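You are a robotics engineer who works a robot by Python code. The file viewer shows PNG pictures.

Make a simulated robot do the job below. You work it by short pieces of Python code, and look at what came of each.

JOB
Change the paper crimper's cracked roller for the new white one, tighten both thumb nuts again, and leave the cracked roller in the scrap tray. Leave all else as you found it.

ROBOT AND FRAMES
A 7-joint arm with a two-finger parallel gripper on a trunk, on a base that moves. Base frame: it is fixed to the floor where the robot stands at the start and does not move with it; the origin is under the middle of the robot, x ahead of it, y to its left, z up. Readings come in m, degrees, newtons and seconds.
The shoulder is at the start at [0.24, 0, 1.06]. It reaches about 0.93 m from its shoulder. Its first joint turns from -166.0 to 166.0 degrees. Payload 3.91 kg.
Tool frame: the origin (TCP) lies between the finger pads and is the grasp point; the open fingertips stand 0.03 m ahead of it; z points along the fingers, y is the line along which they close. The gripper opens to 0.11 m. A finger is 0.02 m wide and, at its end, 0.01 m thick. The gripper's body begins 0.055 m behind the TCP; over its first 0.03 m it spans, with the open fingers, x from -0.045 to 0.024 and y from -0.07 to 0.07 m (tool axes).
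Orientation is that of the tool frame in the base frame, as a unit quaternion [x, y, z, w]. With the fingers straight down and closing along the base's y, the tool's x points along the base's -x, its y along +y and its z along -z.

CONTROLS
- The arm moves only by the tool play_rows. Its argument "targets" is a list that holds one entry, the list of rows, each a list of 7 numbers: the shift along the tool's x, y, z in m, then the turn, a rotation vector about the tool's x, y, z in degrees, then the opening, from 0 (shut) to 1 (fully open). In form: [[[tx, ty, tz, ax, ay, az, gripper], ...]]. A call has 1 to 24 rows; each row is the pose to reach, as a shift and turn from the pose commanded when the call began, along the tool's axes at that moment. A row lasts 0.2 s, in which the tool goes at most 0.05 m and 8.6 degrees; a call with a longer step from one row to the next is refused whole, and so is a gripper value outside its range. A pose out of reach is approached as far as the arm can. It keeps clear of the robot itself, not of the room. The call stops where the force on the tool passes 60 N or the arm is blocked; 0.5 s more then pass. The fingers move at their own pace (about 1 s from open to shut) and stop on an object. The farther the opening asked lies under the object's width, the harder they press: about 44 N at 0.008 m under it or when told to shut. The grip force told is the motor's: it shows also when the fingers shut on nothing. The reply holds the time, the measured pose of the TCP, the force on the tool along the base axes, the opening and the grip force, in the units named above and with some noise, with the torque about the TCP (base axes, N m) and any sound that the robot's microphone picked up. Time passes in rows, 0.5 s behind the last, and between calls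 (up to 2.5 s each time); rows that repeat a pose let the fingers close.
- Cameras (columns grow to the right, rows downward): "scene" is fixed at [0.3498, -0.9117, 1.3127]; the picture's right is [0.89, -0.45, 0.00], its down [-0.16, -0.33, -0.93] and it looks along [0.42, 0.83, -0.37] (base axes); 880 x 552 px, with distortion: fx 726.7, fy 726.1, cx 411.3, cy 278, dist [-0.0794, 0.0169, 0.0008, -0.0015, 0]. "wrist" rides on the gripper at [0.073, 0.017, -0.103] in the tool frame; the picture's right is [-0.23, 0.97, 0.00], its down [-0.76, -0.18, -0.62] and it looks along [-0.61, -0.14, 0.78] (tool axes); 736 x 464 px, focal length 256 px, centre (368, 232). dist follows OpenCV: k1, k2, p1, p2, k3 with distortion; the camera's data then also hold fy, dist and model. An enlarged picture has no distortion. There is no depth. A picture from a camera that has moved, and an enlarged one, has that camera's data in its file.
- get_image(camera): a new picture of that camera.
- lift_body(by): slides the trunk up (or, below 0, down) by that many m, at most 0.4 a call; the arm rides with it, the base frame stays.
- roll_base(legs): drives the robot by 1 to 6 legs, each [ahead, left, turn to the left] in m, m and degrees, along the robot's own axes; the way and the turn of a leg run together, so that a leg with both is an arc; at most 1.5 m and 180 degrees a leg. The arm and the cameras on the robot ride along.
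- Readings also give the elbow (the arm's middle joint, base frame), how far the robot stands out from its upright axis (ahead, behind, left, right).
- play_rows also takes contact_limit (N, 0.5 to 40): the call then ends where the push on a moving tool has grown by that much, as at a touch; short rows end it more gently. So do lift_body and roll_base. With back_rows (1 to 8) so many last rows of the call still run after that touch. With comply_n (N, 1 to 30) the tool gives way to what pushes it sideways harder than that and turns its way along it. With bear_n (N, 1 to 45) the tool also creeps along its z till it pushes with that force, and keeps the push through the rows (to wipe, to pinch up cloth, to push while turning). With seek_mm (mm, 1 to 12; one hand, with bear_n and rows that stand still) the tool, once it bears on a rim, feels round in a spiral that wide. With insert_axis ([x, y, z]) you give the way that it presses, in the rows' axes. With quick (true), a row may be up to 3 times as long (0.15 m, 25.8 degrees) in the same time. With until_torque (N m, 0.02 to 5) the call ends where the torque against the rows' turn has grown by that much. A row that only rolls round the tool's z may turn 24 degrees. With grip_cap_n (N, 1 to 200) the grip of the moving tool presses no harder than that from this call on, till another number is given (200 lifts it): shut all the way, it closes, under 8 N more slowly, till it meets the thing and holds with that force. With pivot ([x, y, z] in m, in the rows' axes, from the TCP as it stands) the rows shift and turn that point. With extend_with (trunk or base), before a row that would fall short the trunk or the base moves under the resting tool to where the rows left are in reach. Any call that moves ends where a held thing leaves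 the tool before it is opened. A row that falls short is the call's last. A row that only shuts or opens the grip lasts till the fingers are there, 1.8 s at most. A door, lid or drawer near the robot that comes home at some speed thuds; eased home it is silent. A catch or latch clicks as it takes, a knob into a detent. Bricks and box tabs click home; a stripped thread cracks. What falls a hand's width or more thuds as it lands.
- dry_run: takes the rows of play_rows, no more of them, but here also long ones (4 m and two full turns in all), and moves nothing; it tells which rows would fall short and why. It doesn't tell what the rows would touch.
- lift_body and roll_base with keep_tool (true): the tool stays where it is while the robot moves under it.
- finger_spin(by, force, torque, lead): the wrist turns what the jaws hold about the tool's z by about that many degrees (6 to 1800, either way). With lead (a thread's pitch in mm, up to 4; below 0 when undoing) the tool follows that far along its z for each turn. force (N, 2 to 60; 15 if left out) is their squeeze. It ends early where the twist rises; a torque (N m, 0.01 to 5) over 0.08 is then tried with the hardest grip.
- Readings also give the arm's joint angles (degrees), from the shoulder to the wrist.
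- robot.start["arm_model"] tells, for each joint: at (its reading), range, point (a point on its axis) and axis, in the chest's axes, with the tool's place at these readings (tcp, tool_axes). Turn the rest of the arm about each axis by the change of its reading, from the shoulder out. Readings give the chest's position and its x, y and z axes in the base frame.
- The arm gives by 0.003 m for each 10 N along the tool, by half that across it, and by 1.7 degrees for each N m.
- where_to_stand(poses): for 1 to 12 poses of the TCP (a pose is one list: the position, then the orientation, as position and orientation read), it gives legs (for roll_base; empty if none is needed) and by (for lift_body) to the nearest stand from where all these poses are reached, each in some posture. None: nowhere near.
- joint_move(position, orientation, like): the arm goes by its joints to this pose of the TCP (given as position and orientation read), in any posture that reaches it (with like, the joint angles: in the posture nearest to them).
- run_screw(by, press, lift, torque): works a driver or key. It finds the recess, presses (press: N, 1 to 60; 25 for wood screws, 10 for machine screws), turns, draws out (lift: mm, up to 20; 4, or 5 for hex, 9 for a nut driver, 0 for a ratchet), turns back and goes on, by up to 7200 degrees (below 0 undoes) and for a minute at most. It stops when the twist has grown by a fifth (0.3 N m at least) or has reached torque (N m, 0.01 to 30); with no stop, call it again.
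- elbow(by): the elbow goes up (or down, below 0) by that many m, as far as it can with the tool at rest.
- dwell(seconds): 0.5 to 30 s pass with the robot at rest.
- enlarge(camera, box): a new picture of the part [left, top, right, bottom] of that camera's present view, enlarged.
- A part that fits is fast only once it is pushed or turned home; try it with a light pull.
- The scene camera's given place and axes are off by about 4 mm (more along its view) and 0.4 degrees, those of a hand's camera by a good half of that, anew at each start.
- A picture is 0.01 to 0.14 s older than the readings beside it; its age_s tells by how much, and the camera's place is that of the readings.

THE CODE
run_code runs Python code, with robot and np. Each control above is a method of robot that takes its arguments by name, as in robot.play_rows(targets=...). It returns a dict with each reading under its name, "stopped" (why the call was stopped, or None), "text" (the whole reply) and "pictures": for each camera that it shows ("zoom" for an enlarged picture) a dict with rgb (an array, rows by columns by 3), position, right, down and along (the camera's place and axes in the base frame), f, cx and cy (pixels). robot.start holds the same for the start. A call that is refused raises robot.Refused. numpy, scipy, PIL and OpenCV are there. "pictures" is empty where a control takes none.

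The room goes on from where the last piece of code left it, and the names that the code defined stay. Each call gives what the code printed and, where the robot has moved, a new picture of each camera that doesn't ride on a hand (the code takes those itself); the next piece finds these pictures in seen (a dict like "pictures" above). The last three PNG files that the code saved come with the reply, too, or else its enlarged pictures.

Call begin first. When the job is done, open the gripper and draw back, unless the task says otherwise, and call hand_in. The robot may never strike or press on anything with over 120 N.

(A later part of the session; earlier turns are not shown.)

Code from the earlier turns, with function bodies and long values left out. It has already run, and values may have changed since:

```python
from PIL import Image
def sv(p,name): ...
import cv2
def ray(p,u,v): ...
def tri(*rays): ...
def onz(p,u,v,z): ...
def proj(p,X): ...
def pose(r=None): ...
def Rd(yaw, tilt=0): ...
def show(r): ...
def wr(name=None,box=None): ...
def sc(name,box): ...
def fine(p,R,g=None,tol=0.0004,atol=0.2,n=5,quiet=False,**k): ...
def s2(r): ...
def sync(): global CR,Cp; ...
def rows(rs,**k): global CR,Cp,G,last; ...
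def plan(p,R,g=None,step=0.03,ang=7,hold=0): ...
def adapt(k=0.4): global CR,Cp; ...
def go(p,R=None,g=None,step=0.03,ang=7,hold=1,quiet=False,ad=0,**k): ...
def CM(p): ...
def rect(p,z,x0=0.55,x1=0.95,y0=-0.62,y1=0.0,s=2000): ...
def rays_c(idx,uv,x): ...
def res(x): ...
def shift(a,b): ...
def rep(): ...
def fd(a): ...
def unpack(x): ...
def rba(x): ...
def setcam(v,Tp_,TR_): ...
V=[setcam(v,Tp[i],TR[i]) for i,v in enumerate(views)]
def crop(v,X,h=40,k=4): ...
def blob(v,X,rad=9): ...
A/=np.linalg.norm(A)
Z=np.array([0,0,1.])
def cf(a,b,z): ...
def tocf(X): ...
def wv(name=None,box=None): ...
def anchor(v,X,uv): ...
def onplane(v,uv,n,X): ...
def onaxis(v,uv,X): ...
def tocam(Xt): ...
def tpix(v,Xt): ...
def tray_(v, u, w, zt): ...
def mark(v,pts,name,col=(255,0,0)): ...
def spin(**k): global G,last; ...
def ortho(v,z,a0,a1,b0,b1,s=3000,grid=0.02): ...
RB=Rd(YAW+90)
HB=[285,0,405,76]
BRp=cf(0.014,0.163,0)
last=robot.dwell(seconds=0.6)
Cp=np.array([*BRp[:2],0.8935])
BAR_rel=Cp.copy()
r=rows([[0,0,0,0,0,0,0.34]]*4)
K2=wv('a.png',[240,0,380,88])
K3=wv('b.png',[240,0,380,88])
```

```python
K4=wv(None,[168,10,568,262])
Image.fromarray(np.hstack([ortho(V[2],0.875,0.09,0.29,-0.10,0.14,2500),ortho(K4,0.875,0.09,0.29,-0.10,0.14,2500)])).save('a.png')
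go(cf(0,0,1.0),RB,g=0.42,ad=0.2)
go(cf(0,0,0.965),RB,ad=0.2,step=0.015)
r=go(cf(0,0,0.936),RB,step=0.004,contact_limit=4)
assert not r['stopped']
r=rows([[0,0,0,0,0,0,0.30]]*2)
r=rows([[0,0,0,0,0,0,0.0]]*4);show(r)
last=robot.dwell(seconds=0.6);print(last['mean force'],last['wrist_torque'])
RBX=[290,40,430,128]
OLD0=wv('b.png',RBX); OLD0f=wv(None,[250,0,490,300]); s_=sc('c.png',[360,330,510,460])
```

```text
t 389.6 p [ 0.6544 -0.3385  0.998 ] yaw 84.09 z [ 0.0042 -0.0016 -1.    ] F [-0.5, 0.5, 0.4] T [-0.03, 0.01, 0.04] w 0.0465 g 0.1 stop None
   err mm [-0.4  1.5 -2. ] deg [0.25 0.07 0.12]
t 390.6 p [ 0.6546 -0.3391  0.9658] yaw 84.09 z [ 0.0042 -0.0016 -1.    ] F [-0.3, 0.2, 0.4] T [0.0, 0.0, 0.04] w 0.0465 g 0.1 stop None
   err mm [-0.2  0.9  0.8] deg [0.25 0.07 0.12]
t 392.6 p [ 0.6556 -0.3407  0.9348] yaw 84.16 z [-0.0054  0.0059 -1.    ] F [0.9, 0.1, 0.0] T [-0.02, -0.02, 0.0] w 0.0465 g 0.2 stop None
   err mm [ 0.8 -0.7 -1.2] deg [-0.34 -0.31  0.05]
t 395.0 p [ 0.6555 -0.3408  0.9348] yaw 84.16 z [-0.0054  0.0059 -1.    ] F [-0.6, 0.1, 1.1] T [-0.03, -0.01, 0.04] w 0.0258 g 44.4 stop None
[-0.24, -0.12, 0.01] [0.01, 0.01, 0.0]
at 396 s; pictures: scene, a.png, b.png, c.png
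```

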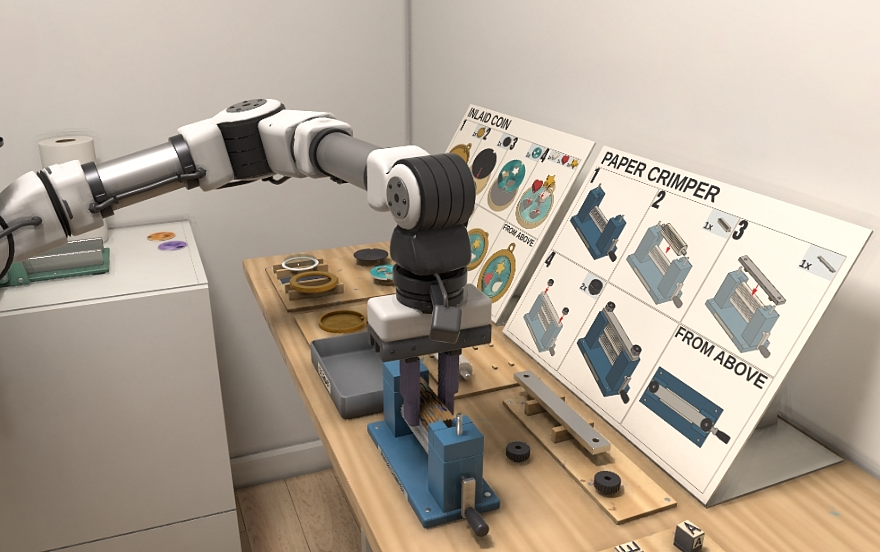

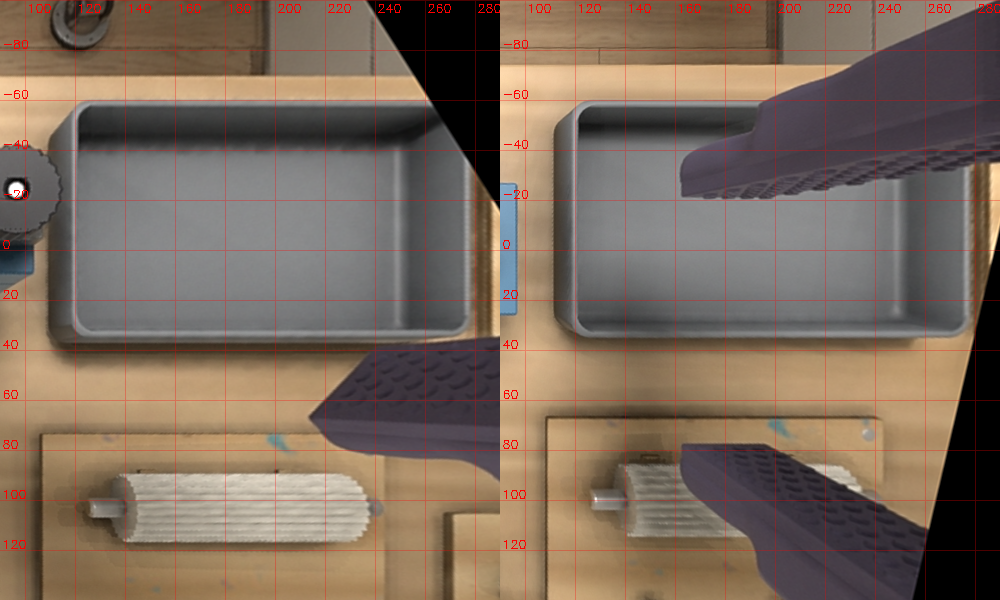

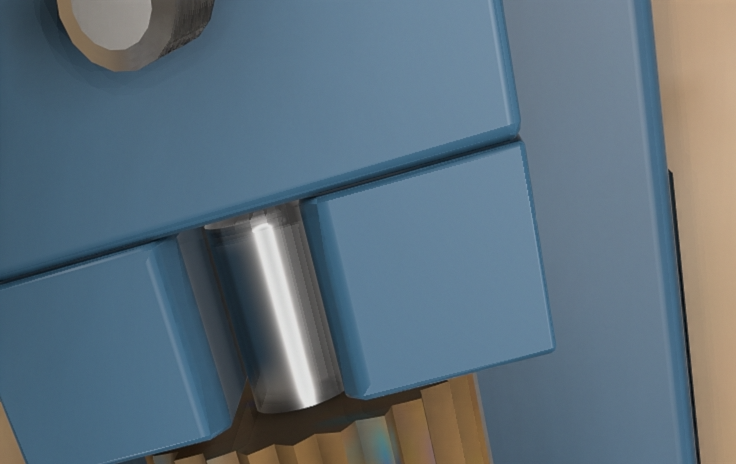

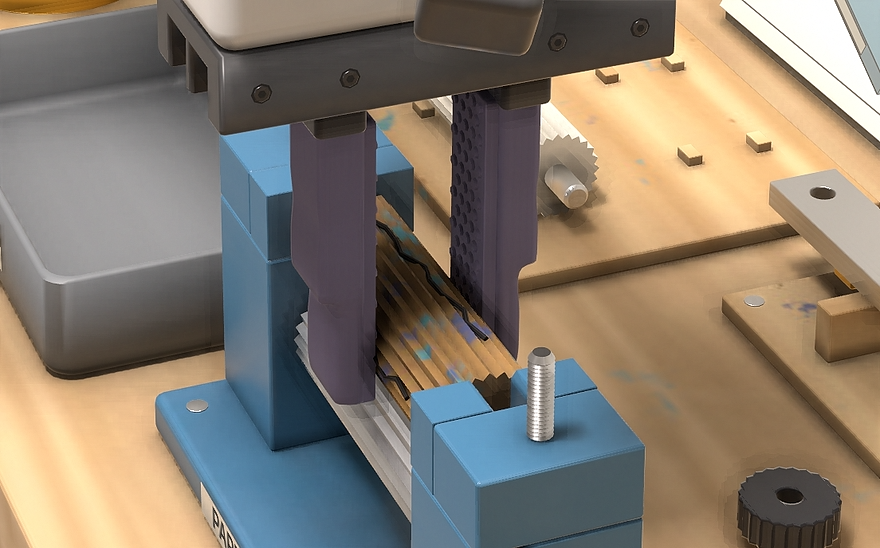

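```python
ROLC=Cp.copy(); rrefs={}
for dz in (0.008,0.016,0.024,0.034):
    r=go(ROLC+dz*Z,RB,step=0.002,contact_limit=8)
    if r['stopped']: break
    rrefs[dz]=wv(None,RBX)
Image.fromarray(np.vstack([np.hstack([cv2.resize(rrefs[k]['rgb'],(480,303)) for k in ks]) for ks in ((0.008,0.016),(0.024,0.034))])).save('a.png')
s_=sc('c.png',[360,310,510,450])
```

```text
t 397.0 p [ 0.654  -0.3399  0.9435] yaw 84.16 z [-0.0054  0.0059 -1.    ] F [1.0, 0.4, -1.0] T [0.0, 0.03, -0.01] w 0.0258 g 43.7 stop None
   err mm [-0.8  0.1 -0.5] deg [-0.34 -0.31  0.05]
t 398.6 p [ 0.6562 -0.34    0.9528] yaw 84.16 z [-0.0057  0.0003 -1.    ] F [-1.2, -1.9, -1.7] T [-0.09, 0.04, 0.06] w 0.0258 g 43.9 stop None
   err mm [ 1.4 -0.   0.8] deg [-0.32  0.02  0.05]
t 400.0 p [ 0.6556 -0.3396  0.9609] yaw 84.09 z [-0.0054  0.0059 -1.    ] F [1.3, 0.7, -0.5] T [0.0, 0.0, -0.02] w 0.0258 g 44.5 stop None
   err mm [0.8 0.4 0.9] deg [-0.34 -0.31  0.12]
t 401.6 p [ 0.6552 -0.34    0.971 ] yaw 84.09 z [-0.0054  0.0059 -1.    ] F [-0.9, -0.2, -1.7] T [0.01, -0.02, -0.01] w 0.0258 g 43.9 stop None
   err mm [ 0.4 -0.   1. ] deg [-0.34 -0.31  0.12]
at 402 s; pictures: scene, a.png, c.png
```

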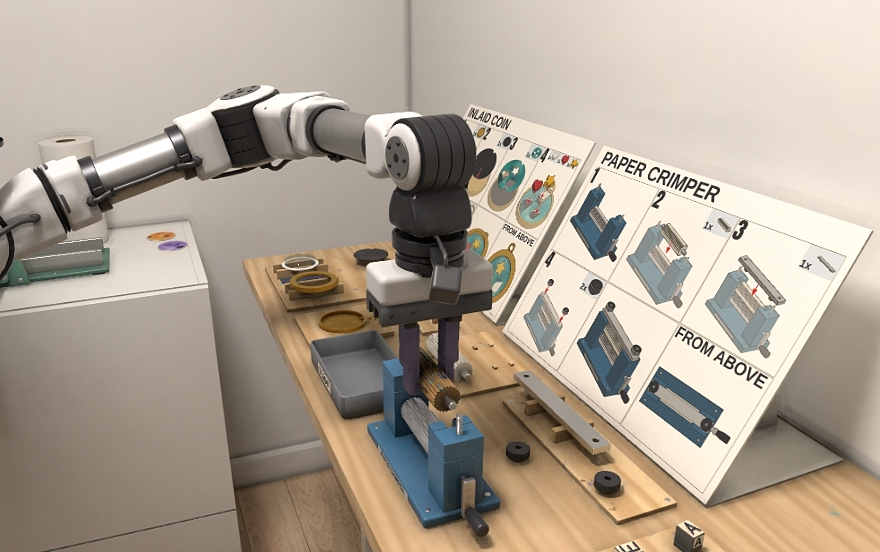

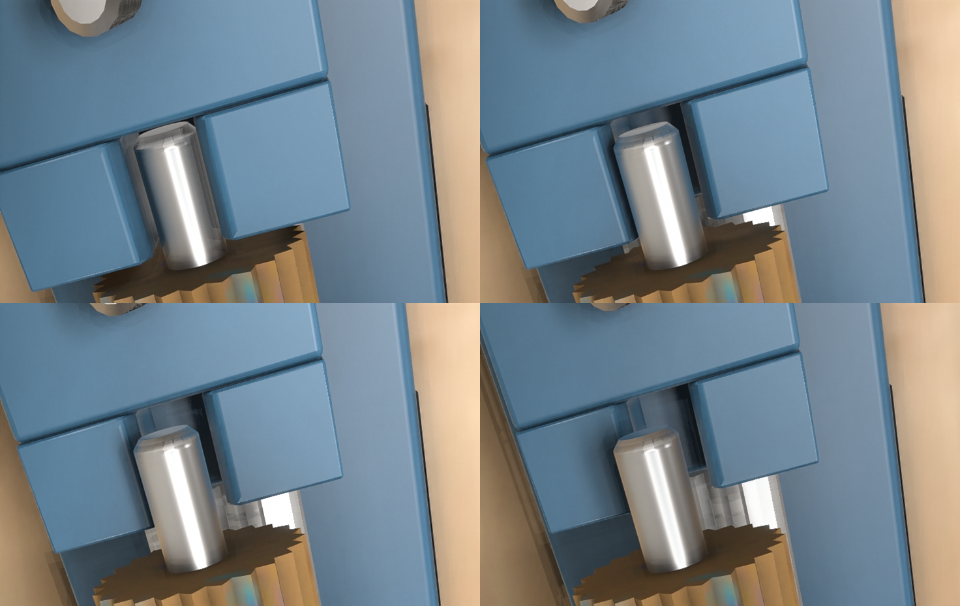

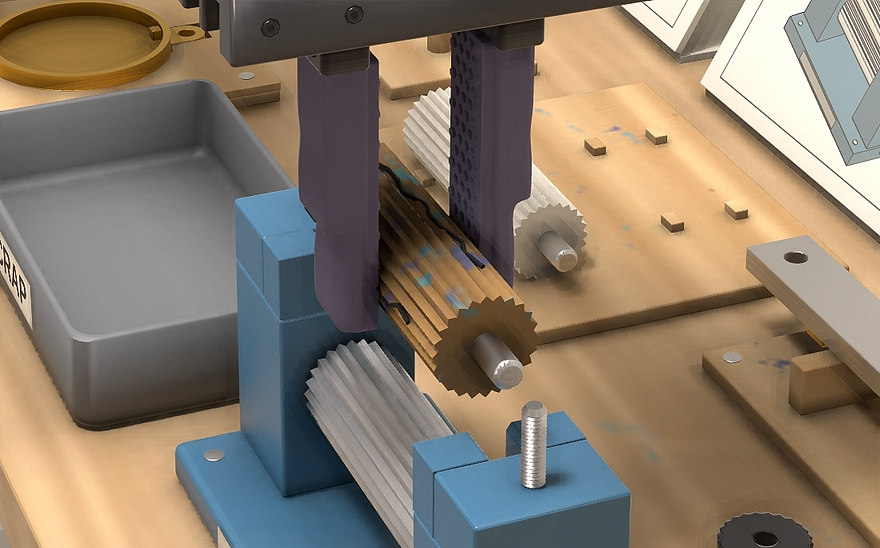

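```python
go(cf(0,0,1.02),RB,step=0.015)
TRp=cf(0.198,-0.012,0)
go(TRp+1.02*Z,RB,step=0.025,ad=0.2)
r=go(TRp+0.925*Z,RB,step=0.015,ad=0.2);print(r['joint angles'])
v=wv('a.png'); s_=sc('c.png',[280,220,500,440])
```

```text
t 403.0 p [ 0.6563 -0.3389  1.0226] yaw 84.16 z [-0.0068  0.0046 -1.    ] F [0.5, -0.4, -1.1] T [0.0, -0.01, -0.03] w 0.0258 g 44.7 stop None
   err mm [1.5 1.1 2.6] deg [-0.42 -0.22  0.05]
t 405.0 p [ 0.6629 -0.1421  1.0191] yaw 84.16 z [-0.0055  0.0031 -1.    ] F [0.3, -0.4, -0.6] T [0.01, -0.01, -0.02] w 0.0258 g 43.7 stop None
   err mm [ 0.1 -0.3 -0.9] deg [-0.33 -0.15  0.05]
t 406.8 p [ 0.6638 -0.1401  0.9254] yaw 84.25 z [-0.004   0.0044 -1.    ] F [-0.5, 0.8, -0.2] T [0.0, 0.0, 0.01] w 0.0258 g 43.8 stop None
   err mm [1.  1.7 0.4] deg [-0.25 -0.23 -0.04]
[-39.2, 98.7, 85.3, 113.7, 80.0, 91.1, 20.9]
at 407 s; pictures: scene, a.png, c.png
```

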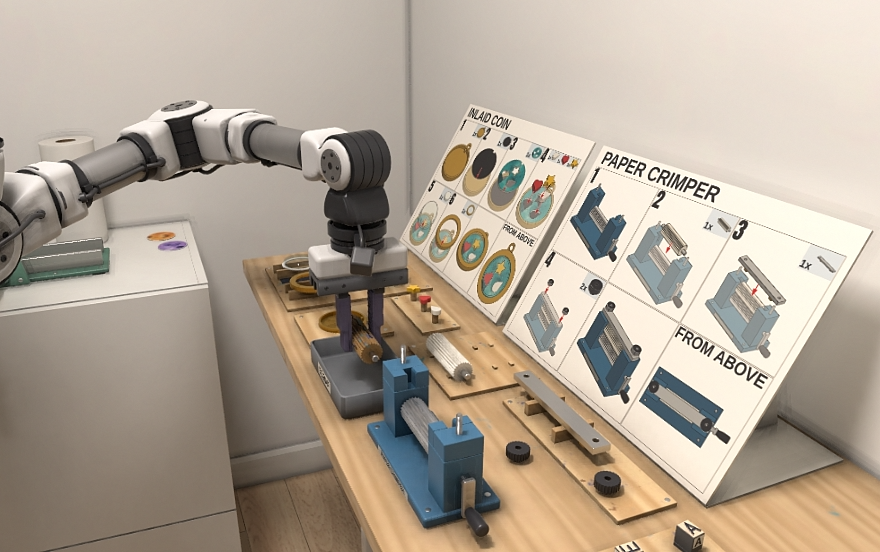

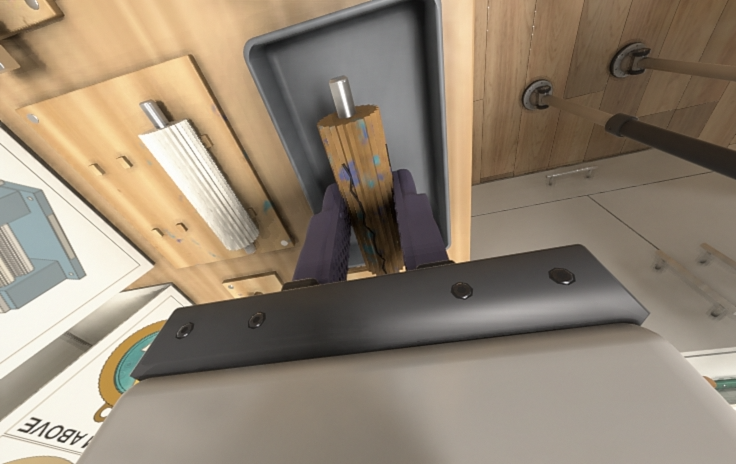

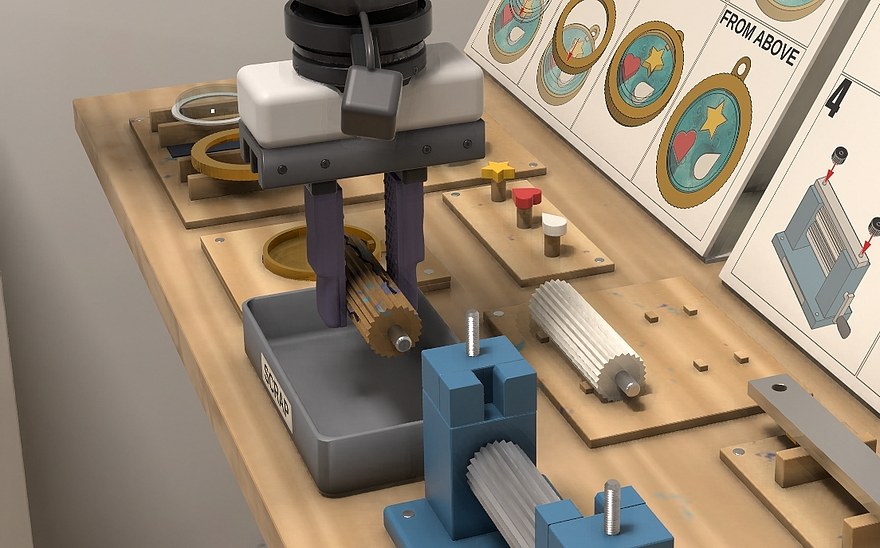

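```python
r=go(TRp+0.895*Z,RB,step=0.005,contact_limit=4)
assert not r['stopped']
r=go(TRp+0.875*Z,RB,step=0.001,hold=0,contact_limit=3)
assert r['stopped']
Cp=np.array([*TRp[:2],Cp[2]]);CR=RB
r=rows([[0,0,0.0003,0,0,0,0]]*3); print(r.get('mean force'))
r=rows([[0,0,0,0,0,0,0.27]]*2+[[0,0,0,0,0,0,0.38]]*3);show(r)
v=wv('a.png')
go(TRp+0.93*Z,RB,step=0.01)
go(TRp+0.97*Z,RB,ad=0.2)
NWp=cf(0.188,0.1055,0)
go(NWp+0.97*Z,RB,g=0.45,ad=0.2)
go(NWp+0.94*Z,RB,ad=0.2)
N1=wv('b.png',[250,0,490,300])
Image.fromarray(ortho(N1,0.865,0.11,0.27,0.07,0.14,6000,0.01)).save('c.png')
```

```text
t 408.7 p [ 0.6627 -0.1414  0.8959] yaw 84.09 z [ 0.  0. -1.] F [0.3, 0.3, -0.7] T [0.02, 0.01, -0.01] w 0.0258 g 43.7 stop None
   err mm [-0.1  0.4  0.9] deg [0.   0.   0.12]
t 413.0 p [ 0.6623 -0.1424  0.8804] yaw 84.16 z [ 0.0028 -0.0001 -1.    ] F [1.2, 0.3, 0.6] T [0.06, 0.01, 0.0] w 0.0258 g 44.3 stop stopped in row 19: the force on the tool changed by as much as was asked; the commanded pose now lies on the row's line, as far along as the tool got
   err mm [-0.5 -0.6  5.4] deg [ 0.16 -0.01  0.05]
[0.48, -0.04, 0.48]
t 415.6 p [ 0.6623 -0.1423  0.8806] yaw 84.16 z [ 0.0013 -0.0015 -1.    ] F [0.0, 0.3, 0.3] T [-0.03, 0.02, 0.01] w 0.0414 g 0.1 stop None
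t 417.0 p [ 0.6626 -0.1406  0.9284] yaw 84.16 z [ 0.0013 -0.0015 -1.    ] F [-0.7, 0.3, -0.3] T [-0.01, 0.0, -0.03] w 0.0414 g 0.1 stop None
   err mm [-0.2  1.2 -1.6] deg [0.09 0.08 0.05]
t 417.8 p [ 0.6621 -0.1413  0.9684] yaw 84.16 z [ 0.0013 -0.0015 -1.    ] F [-0.6, -0.3, -0.5] T [-0.02, 0.03, -0.01] w 0.0414 g 0.0 stop None
   err mm [-0.7  0.5 -1.6] deg [0.09 0.08 0.05]
t 419.2 p [ 0.7803 -0.1611  0.9702] yaw 84.16 z [ 0.  0. -1.] F [-0.3, 0.0, 0.1] T [0.02, -0.02, 0.01] w 0.0495 g 0.0 stop None
   err mm [1.6 2.5 0.2] deg [0.   0.   0.05]
t 419.9 p [ 0.7768 -0.1641  0.9388] yaw 84.16 z [ 0.0013 -0.0015 -1.    ] F [-0.6, 0.2, -0.3] T [-0.01, -0.03, -0.01] w 0.0495 g 0.1 stop None
   err mm [-1.9 -0.5 -1.2] deg [0.09 0.08 0.05]
at 420 s; pictures: scene, a.png, b.png, c.png
```

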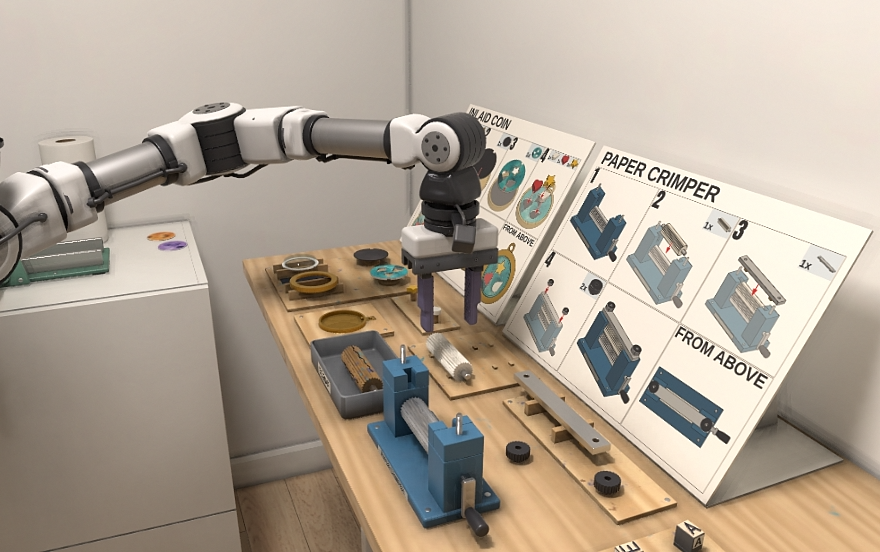

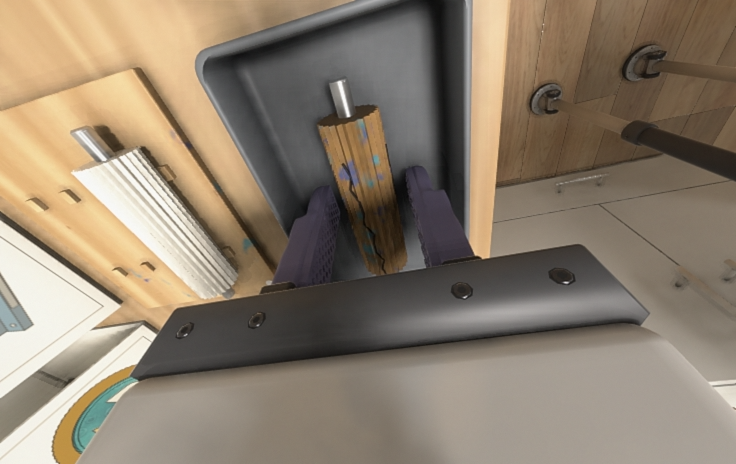

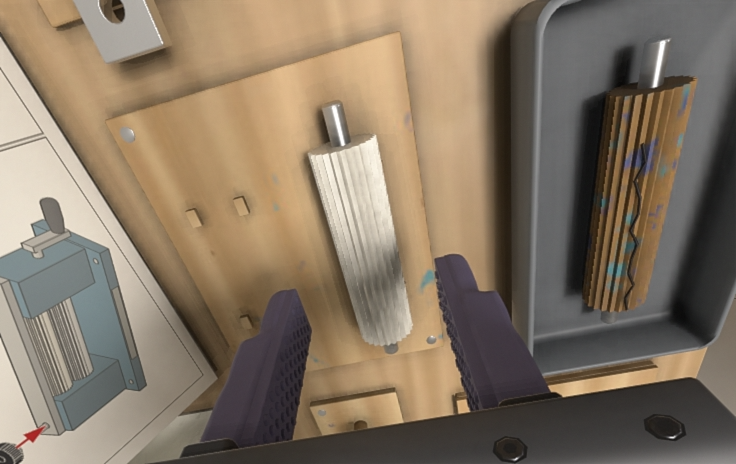

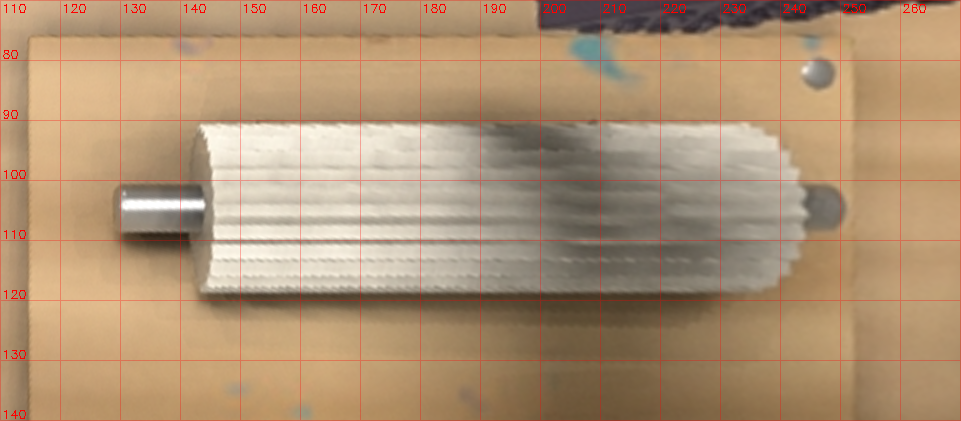

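```python
NWp=cf(0.1882,0.1048,0)
go(NWp+0.915*Z,RB,g=0.40,step=0.01,ad=0.2)
r=go(NWp+0.885*Z,RB,step=0.004,contact_limit=4)
assert not r['stopped']
v=wv(None,RBX)
Image.fromarray(np.hstack([cv2.resize(x,(552,348)) for x in (v['rgb'],cv2.addWeighted(v['rgb'],0.5,rrefs[0.034]['rgb'],0.5,0))])).save('a.png')
s_=sc('c.png',[400,310,520,410])
```

```text
t 420.9 p [ 0.7784 -0.1634  0.9157] yaw 84.16 z [ 0.0015  0.0013 -1.    ] F [-0.1, 0.1, 0.2] T [-0.04, 0.0, 0.03] w 0.0438 g 0.1 stop None
   err mm [ 0.4 -0.1  0.7] deg [ 0.08 -0.09  0.05]
t 423.0 p [ 0.7774 -0.1636  0.8844] yaw 84.16 z [ 0.0015  0.0013 -1.    ] F [-0.7, 0.1, -0.1] T [0.01, 0.0, 0.0] w 0.0438 g 0.1 stop None
   err mm [-0.6 -0.3 -0.6] deg [ 0.08 -0.09  0.05]
at 423 s; pictures: scene, a.png, c.png
```

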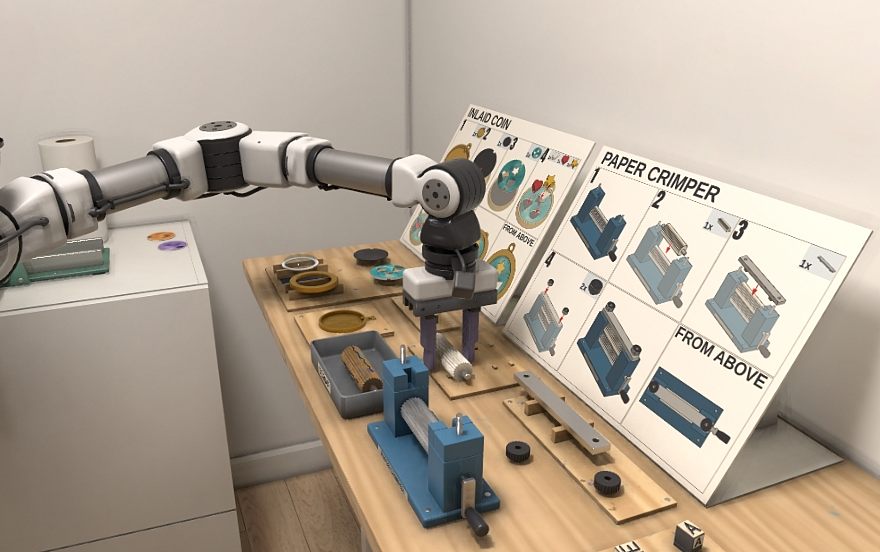

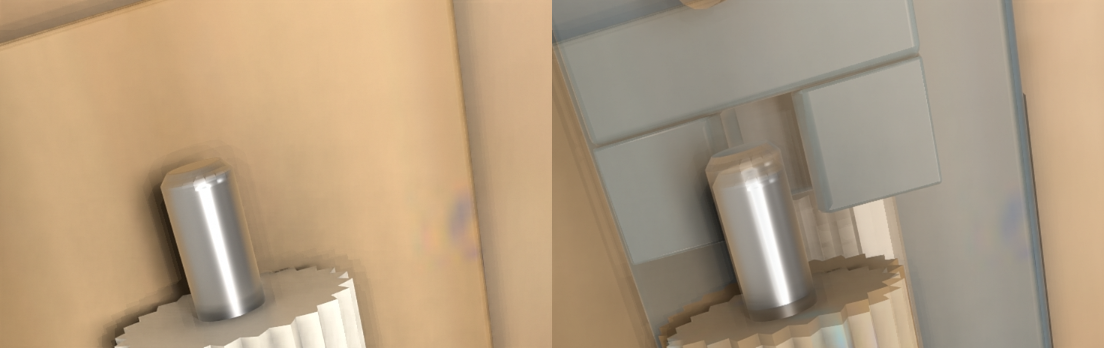

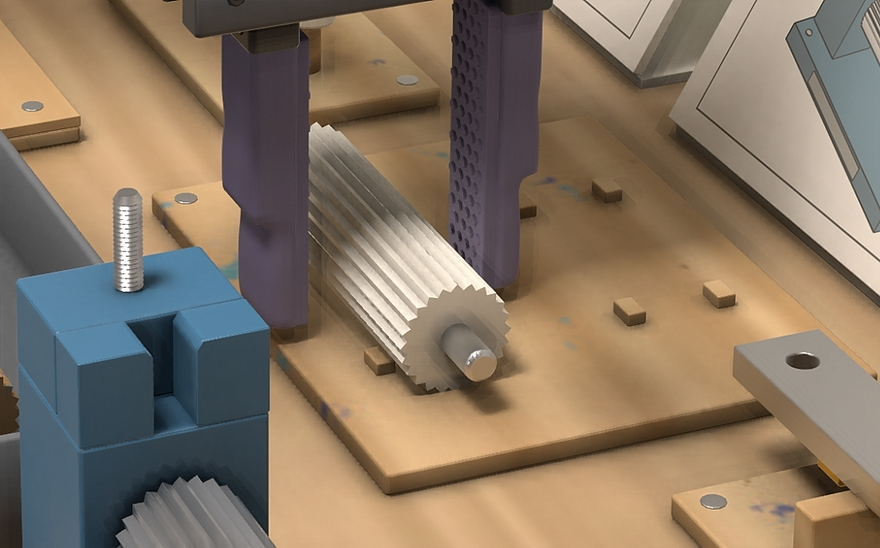

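```python
NWp=cf(0.1892,0.1048,0)
go(NWp+0.885*Z,RB,g=0.30,hold=2)
r=rows([[0,0,0,0,0,0,0.0]]*4);show(r)
last=robot.dwell(seconds=0.6);print(last['mean force'],last['wrist_torque'])
r=go(NWp+0.90*Z,RB,step=0.003,contact_limit=8)
r=go(NWp+0.96*Z,RB,step=0.015)
NEW0=wv(None,RBX)
def pair(a,b,name): Image.fromarray(np.vstack([np.hstack([cv2.resize(x,(552,348)) for x in (a['rgb'],b['rgb'])]),np.hstack([cv2.resize(x,(552,348)) for x in (cv2.addWeighted(a['rgb'],0.5,b['rgb'],0.5,0),cv2.absdiff(a['rgb'],b['rgb']))])])).save(name)
pair(NEW0,rrefs[0.034],'a.png')
```

```text
t 423.7 p [ 0.7788 -0.1632  0.8843] yaw 84.16 z [ 0.0015  0.0013 -1.    ] F [0.8, -0.6, 0.4] T [0.02, 0.02, 0.01] w 0.0328 g 0.1 stop None
   err mm [ 0.7 -0.9 -0.7] deg [ 0.08 -0.09  0.05]
t 425.1 p [ 0.7788 -0.1631  0.8843] yaw 84.16 z [ 0.0015  0.0013 -1.    ] F [-0.4, 0.4, 1.7] T [0.01, -0.01, 0.0] w 0.0254 g 43.9 stop None
[0.06, -0.12, -0.26] [0.0, 0.02, -0.04]
t 427.3 p [ 0.7788 -0.1649  0.9012] yaw 84.16 z [ 0.0013 -0.0015 -1.    ] F [-0.7, 0.0, -0.6] T [0.03, -0.04, -0.01] w 0.0254 g 44.1 stop None
   err mm [ 0.7 -2.6  1.2] deg [0.09 0.08 0.05]
t 428.6 p [ 0.7778 -0.1625  0.9591] yaw 84.16 z [-0.0013  0.0015 -1.    ] F [0.5, 0.1, -0.6] T [0.02, 0.02, -0.01] w 0.0254 g 44.3 stop None
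   err mm [-0.3 -0.2 -0.9] deg [-0.09 -0.08  0.05]
at 429 s; pictures: scene, a.png
```

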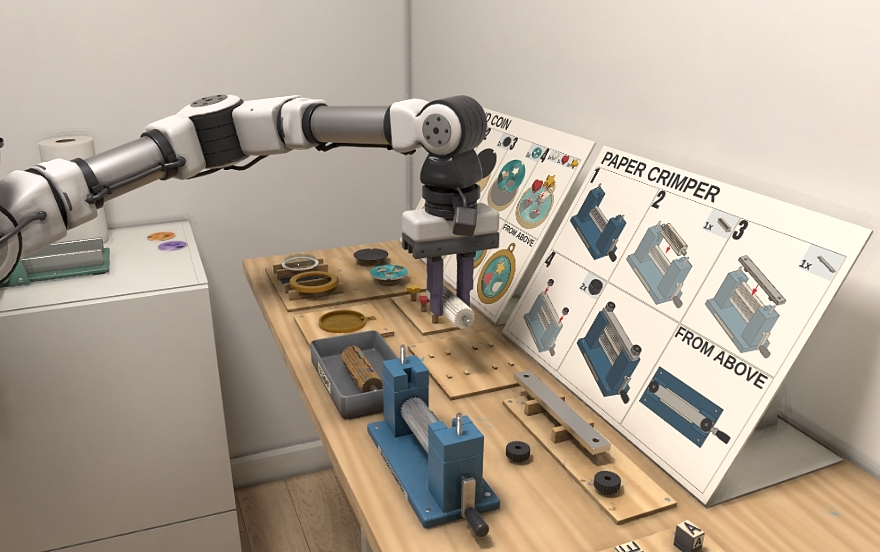

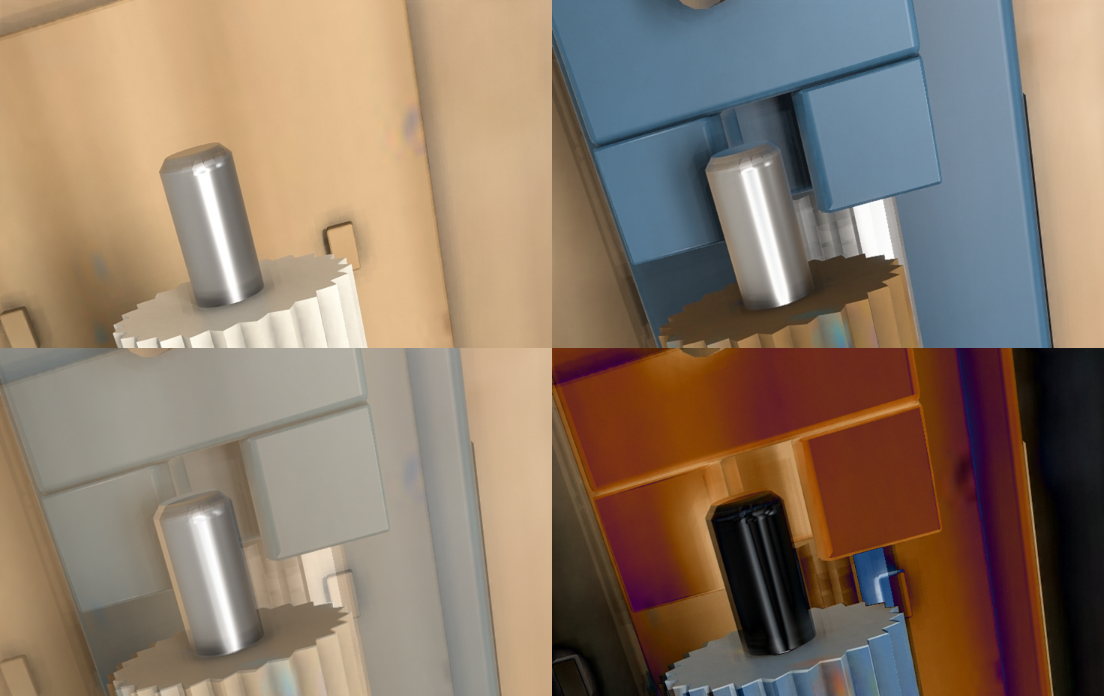

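```python
go(NWp+1.02*Z,RB,step=0.02)
go(cf(0,0,1.02),RB,step=0.025,ad=0.2)
go(ROLC+0.05*Z,RB,step=0.01,ad=0.2)
r=go(ROLC+0.024*Z,RB,step=0.003,contact_limit=3)
v=wv(None,RBX);pair(v,rrefs[0.024],'a.png'); s_=sc('c.png',[370,340,500,460])
```

```text
t 430.0 p [ 0.7781 -0.165   1.0195] yaw 84.16 z [ 0.0013 -0.0015 -1.    ] F [0.3, -0.4, -0.6] T [-0.02, 0.02, 0.01] w 0.0254 g 44.4 stop None
   err mm [-0.  -2.7 -0.5] deg [0.09 0.08 0.05]
t 432.5 p [ 0.6555 -0.3396  1.0203] yaw 84.16 z [ 0.0013 -0.0015 -1.    ] F [-0.3, 0.0, -2.0] T [0.01, 0.0, 0.0] w 0.0254 g 44.2 stop None
   err mm [0.7 0.4 0.3] deg [0.09 0.08 0.05]
t 433.8 p [ 0.6545 -0.3412  0.9871] yaw 84.16 z [ 0.  0. -1.] F [-1.4, 0.5, -0.4] T [-0.01, 0.02, -0.01] w 0.0254 g 44.2 stop None
   err mm [-0.3 -1.2  1.1] deg [0.   0.   0.05]
t 436.0 p [ 0.6559 -0.3414  0.9604] yaw 84.16 z [ 0.  0. -1.] F [0.6, 0.0, -0.3] T [-0.01, 0.03, 0.02] w 0.0254 g 44.1 stop None
   err mm [ 1.1 -1.4  0.4] deg [0.   0.   0.05]
at 436 s; pictures: scene, a.png, c.png
```

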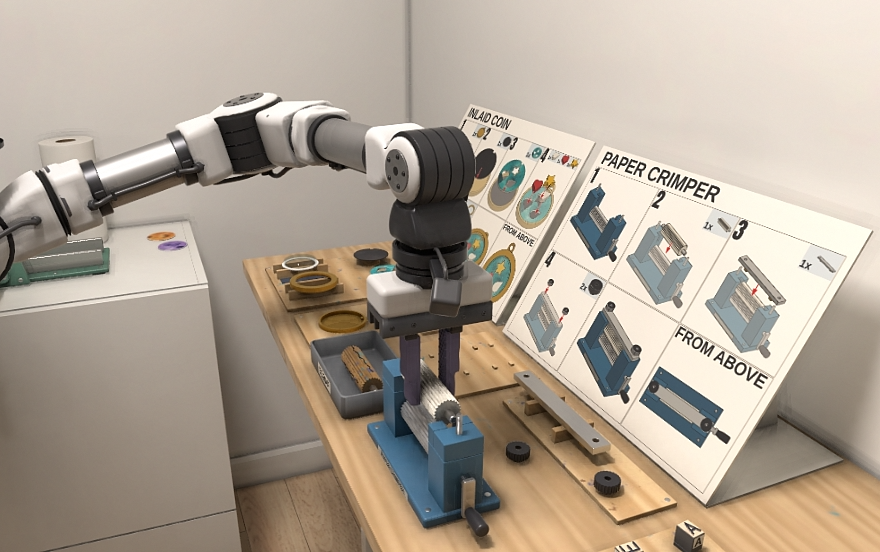

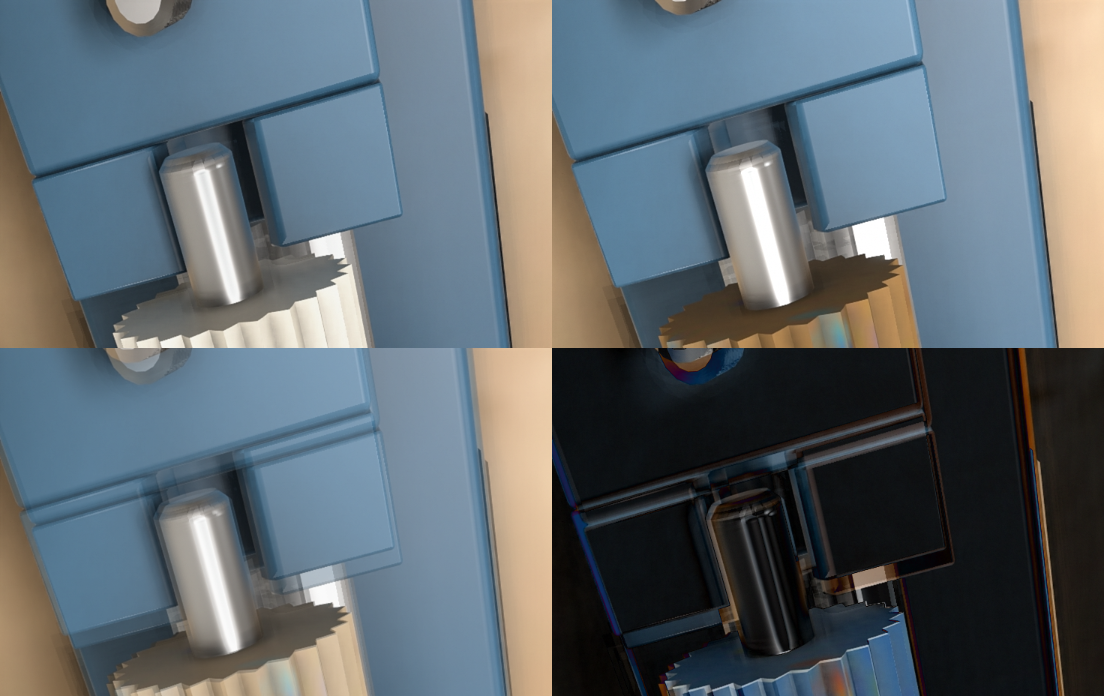

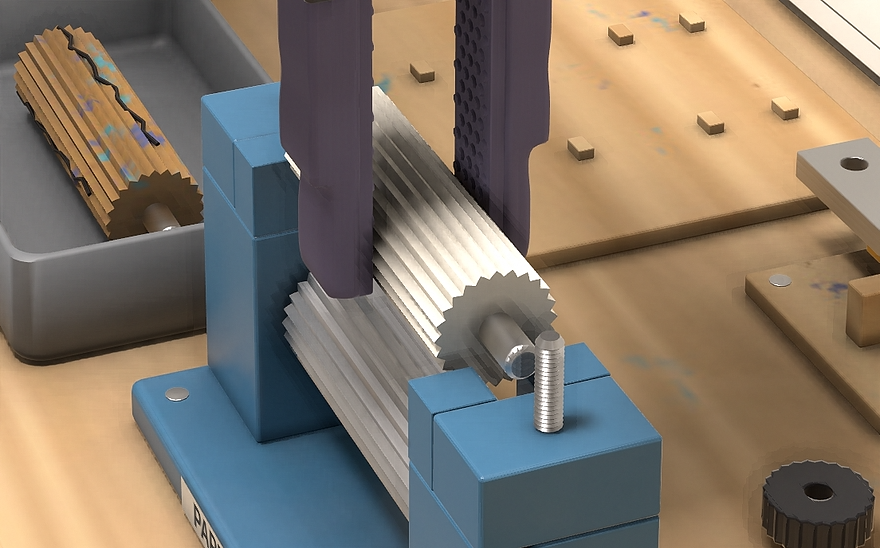

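```python
ROL2=ROLC+0.0011*A
r=go(ROL2+0.024*Z,RB,hold=2)
v=wv(None,RBX);pair(v,rrefs[0.024],'a.png')
r=go(ROL2+0.016*Z,RB,step=0.001,contact_limit=3)
v=wv(None,RBX);pair(v,rrefs[0.016],'b.png')
```

```text
t 436.7 p [ 0.6559 -0.3401  0.9598] yaw 84.16 z [ 0.  0. -1.] F [-0.4, -0.8, -2.5] T [0.01, 0.02, -0.03] w 0.0254 g 44.1 stop None
   err mm [ 1.  -1.2 -0.2] deg [0.   0.   0.05]
t 438.5 p [ 0.6555 -0.3398  0.9576] yaw 84.16 z [ 0.  0. -1.] F [-0.6, -1.7, 2.1] T [0.05, 0.0, -0.02] w 0.0254 g 44.0 stop stopped in row 6: the force on the tool changed by as much as was asked; the commanded pose now lies on the row's line, as far along as the tool got
   err mm [ 0.6 -0.9  5.6] deg [0.   0.   0.05]
at 439 s; pictures: scene, a.png, b.png
```

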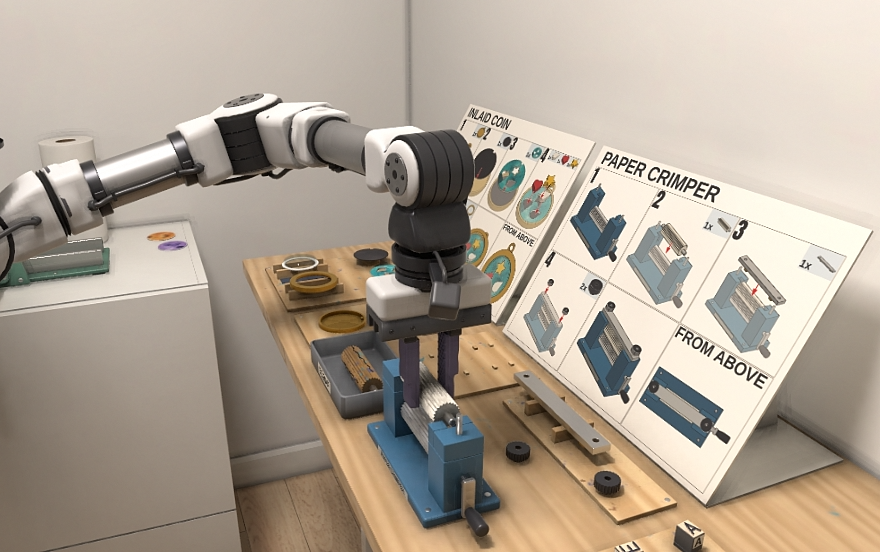

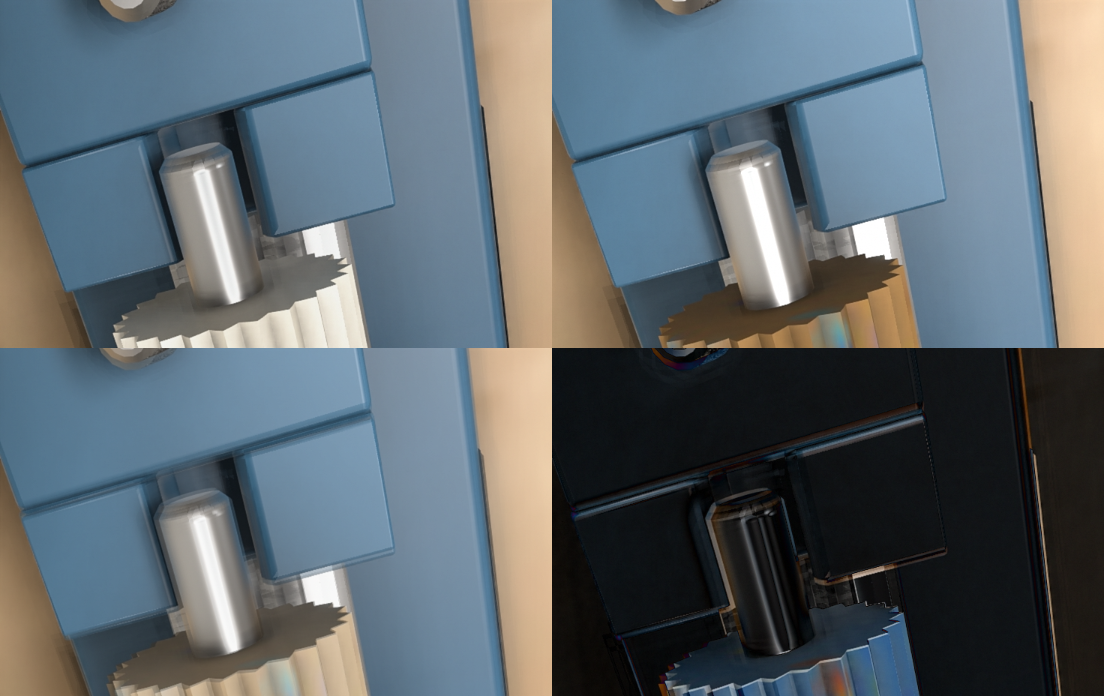

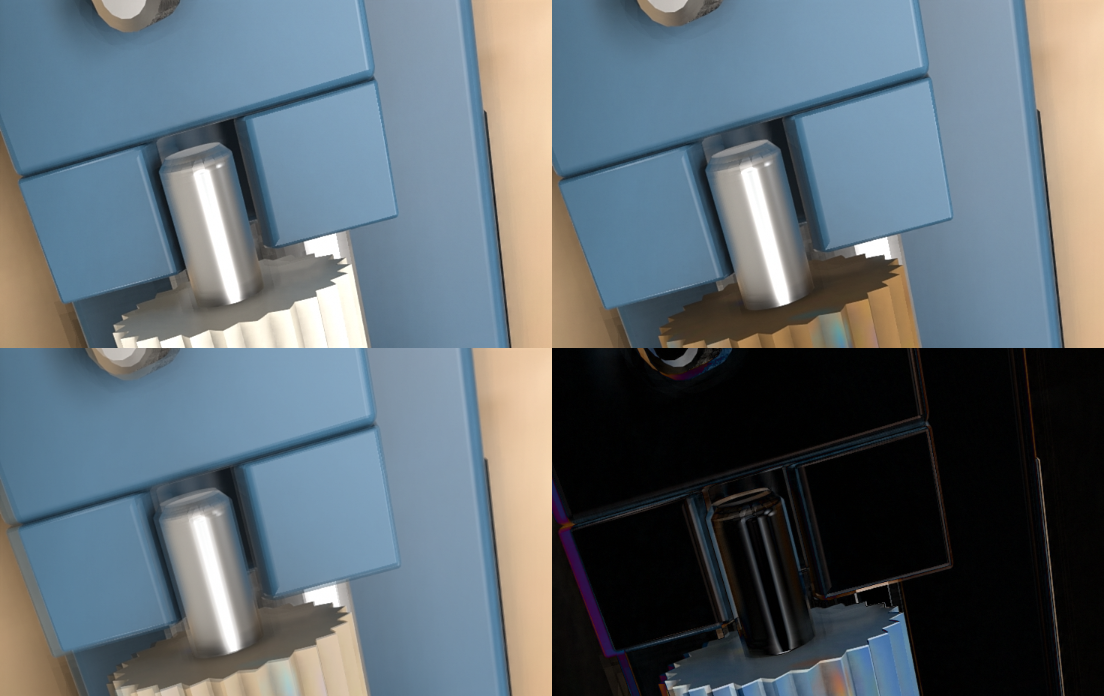

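```python
last=robot.dwell(seconds=1.5);print(last['position'],last['mean force'],last['wrist_torque'])
v=wv('a.png',[318,55,378,93])
def tortho(v,zt,x0,x1,y0,y1,s=20000,grid=0.002):
    yy,xx=np.meshgrid(np.arange(y0,y1,1/s),np.arange(x1,x0,-1/s))
    uv=tpix(v,np.stack([xx.ravel(),yy.ravel(),np.full(xx.size,zt)],1)).astype(np.float32)
    im=cv2.remap(v['rgb'],uv[:,0].reshape(xx.shape),uv[:,1].reshape(xx.shape),cv2.INTER_CUBIC)
    ov=im.copy()
    for y in np.arange(np.ceil(y0/grid-1e-6)*grid,y1,grid):
        c=int(round((y-y0)*s));cv2.line(ov,(c,0),(c,im.shape[0]),(255,0,0),1)
        for I in (im,ov):cv2.putText(I,'%d'%round(y*1000),(c+2,12),0,0.4,(255,0,0),1)
    for x in np.arange(np.ceil(x0/grid-1e-6)*grid,x1,grid):
        c=int(round((x1-x)*s));cv2.line(ov,(0,c),(im.shape[1],c),(255,0,0),1)
        for I in (im,ov):cv2.putText(I,'%d'%round(x*1000),(2,c-2),0,0.4,(255,0,0),1)
    return cv2.addWeighted(im,0.7,ov,0.3,0)
v=wv(None,RBX)
Image.fromarray(np.hstack([tortho(v,z,0.04,0.068,-0.012,0.012) for z in (0.020,0.0245)])).save('b.png')
```

```text
[0.6556, -0.3396, 0.9578] [-0.39, -2.57, 0.59] [0.02, -0.01, -0.01]
at 440 s; pictures: scene, a.png, b.png
```

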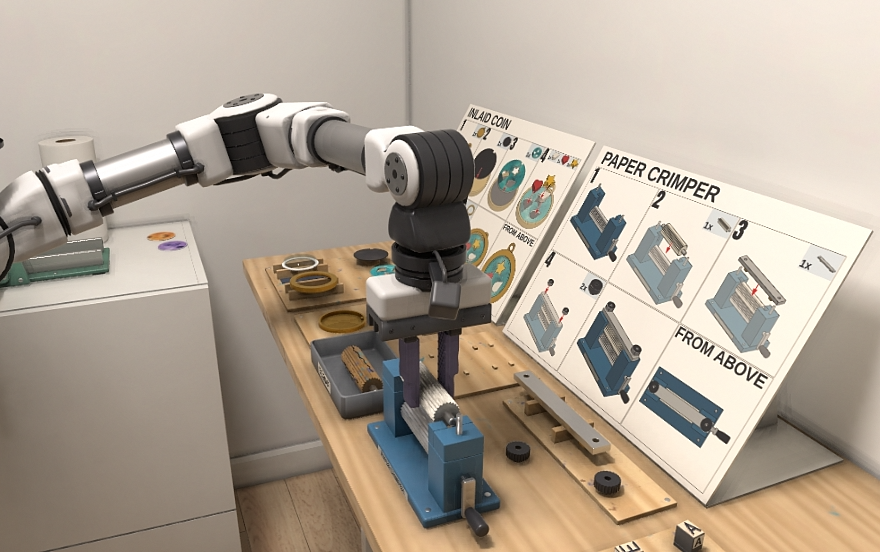

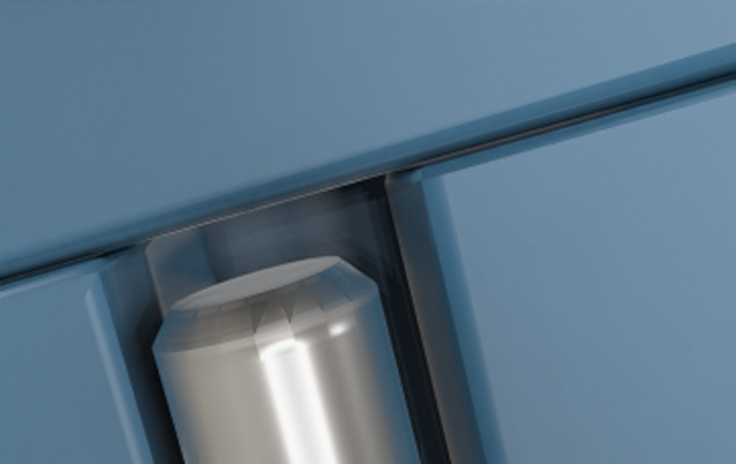

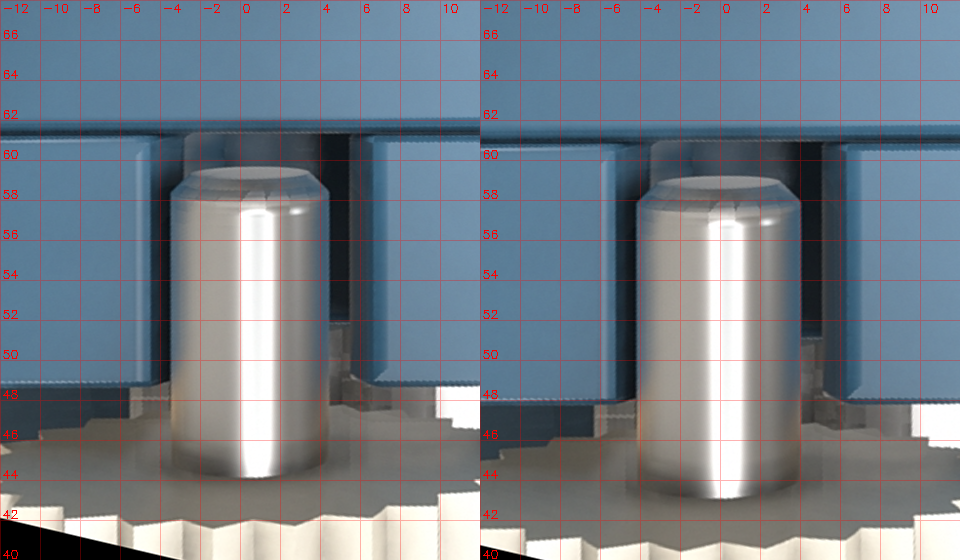

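```python
Cp=ROL2+np.array([0,0,0.0205]);CR=RB   # on the row's line
ROL3=ROLC+0.0001*A
r=go(ROL3+0.022*Z,RB,hold=2)
last=robot.dwell(seconds=1);print(last['position'],last['mean force'],last['wrist_torque'])
v=wv(None,RBX)
Image.fromarray(np.hstack([tortho(v,z,0.04,0.068,-0.012,0.012) for z in (0.020,0.026)])).save('b.png')
```

```text
t 440.7 p [ 0.6551 -0.3391  0.9584] yaw 84.16 z [ 0.0015  0.0013 -1.    ] F [-0.5, 0.2, -1.3] T [-0.01, 0.02, 0.02] w 0.0254 g 43.4 stop None
   err mm [0.3 0.8 0.4] deg [ 0.08 -0.09  0.05]
[0.655, -0.3393, 0.9585] [0.04, -0.18, -0.74] [0.04, 0.0, 0.0]
at 442 s; pictures: scene, b.png
```

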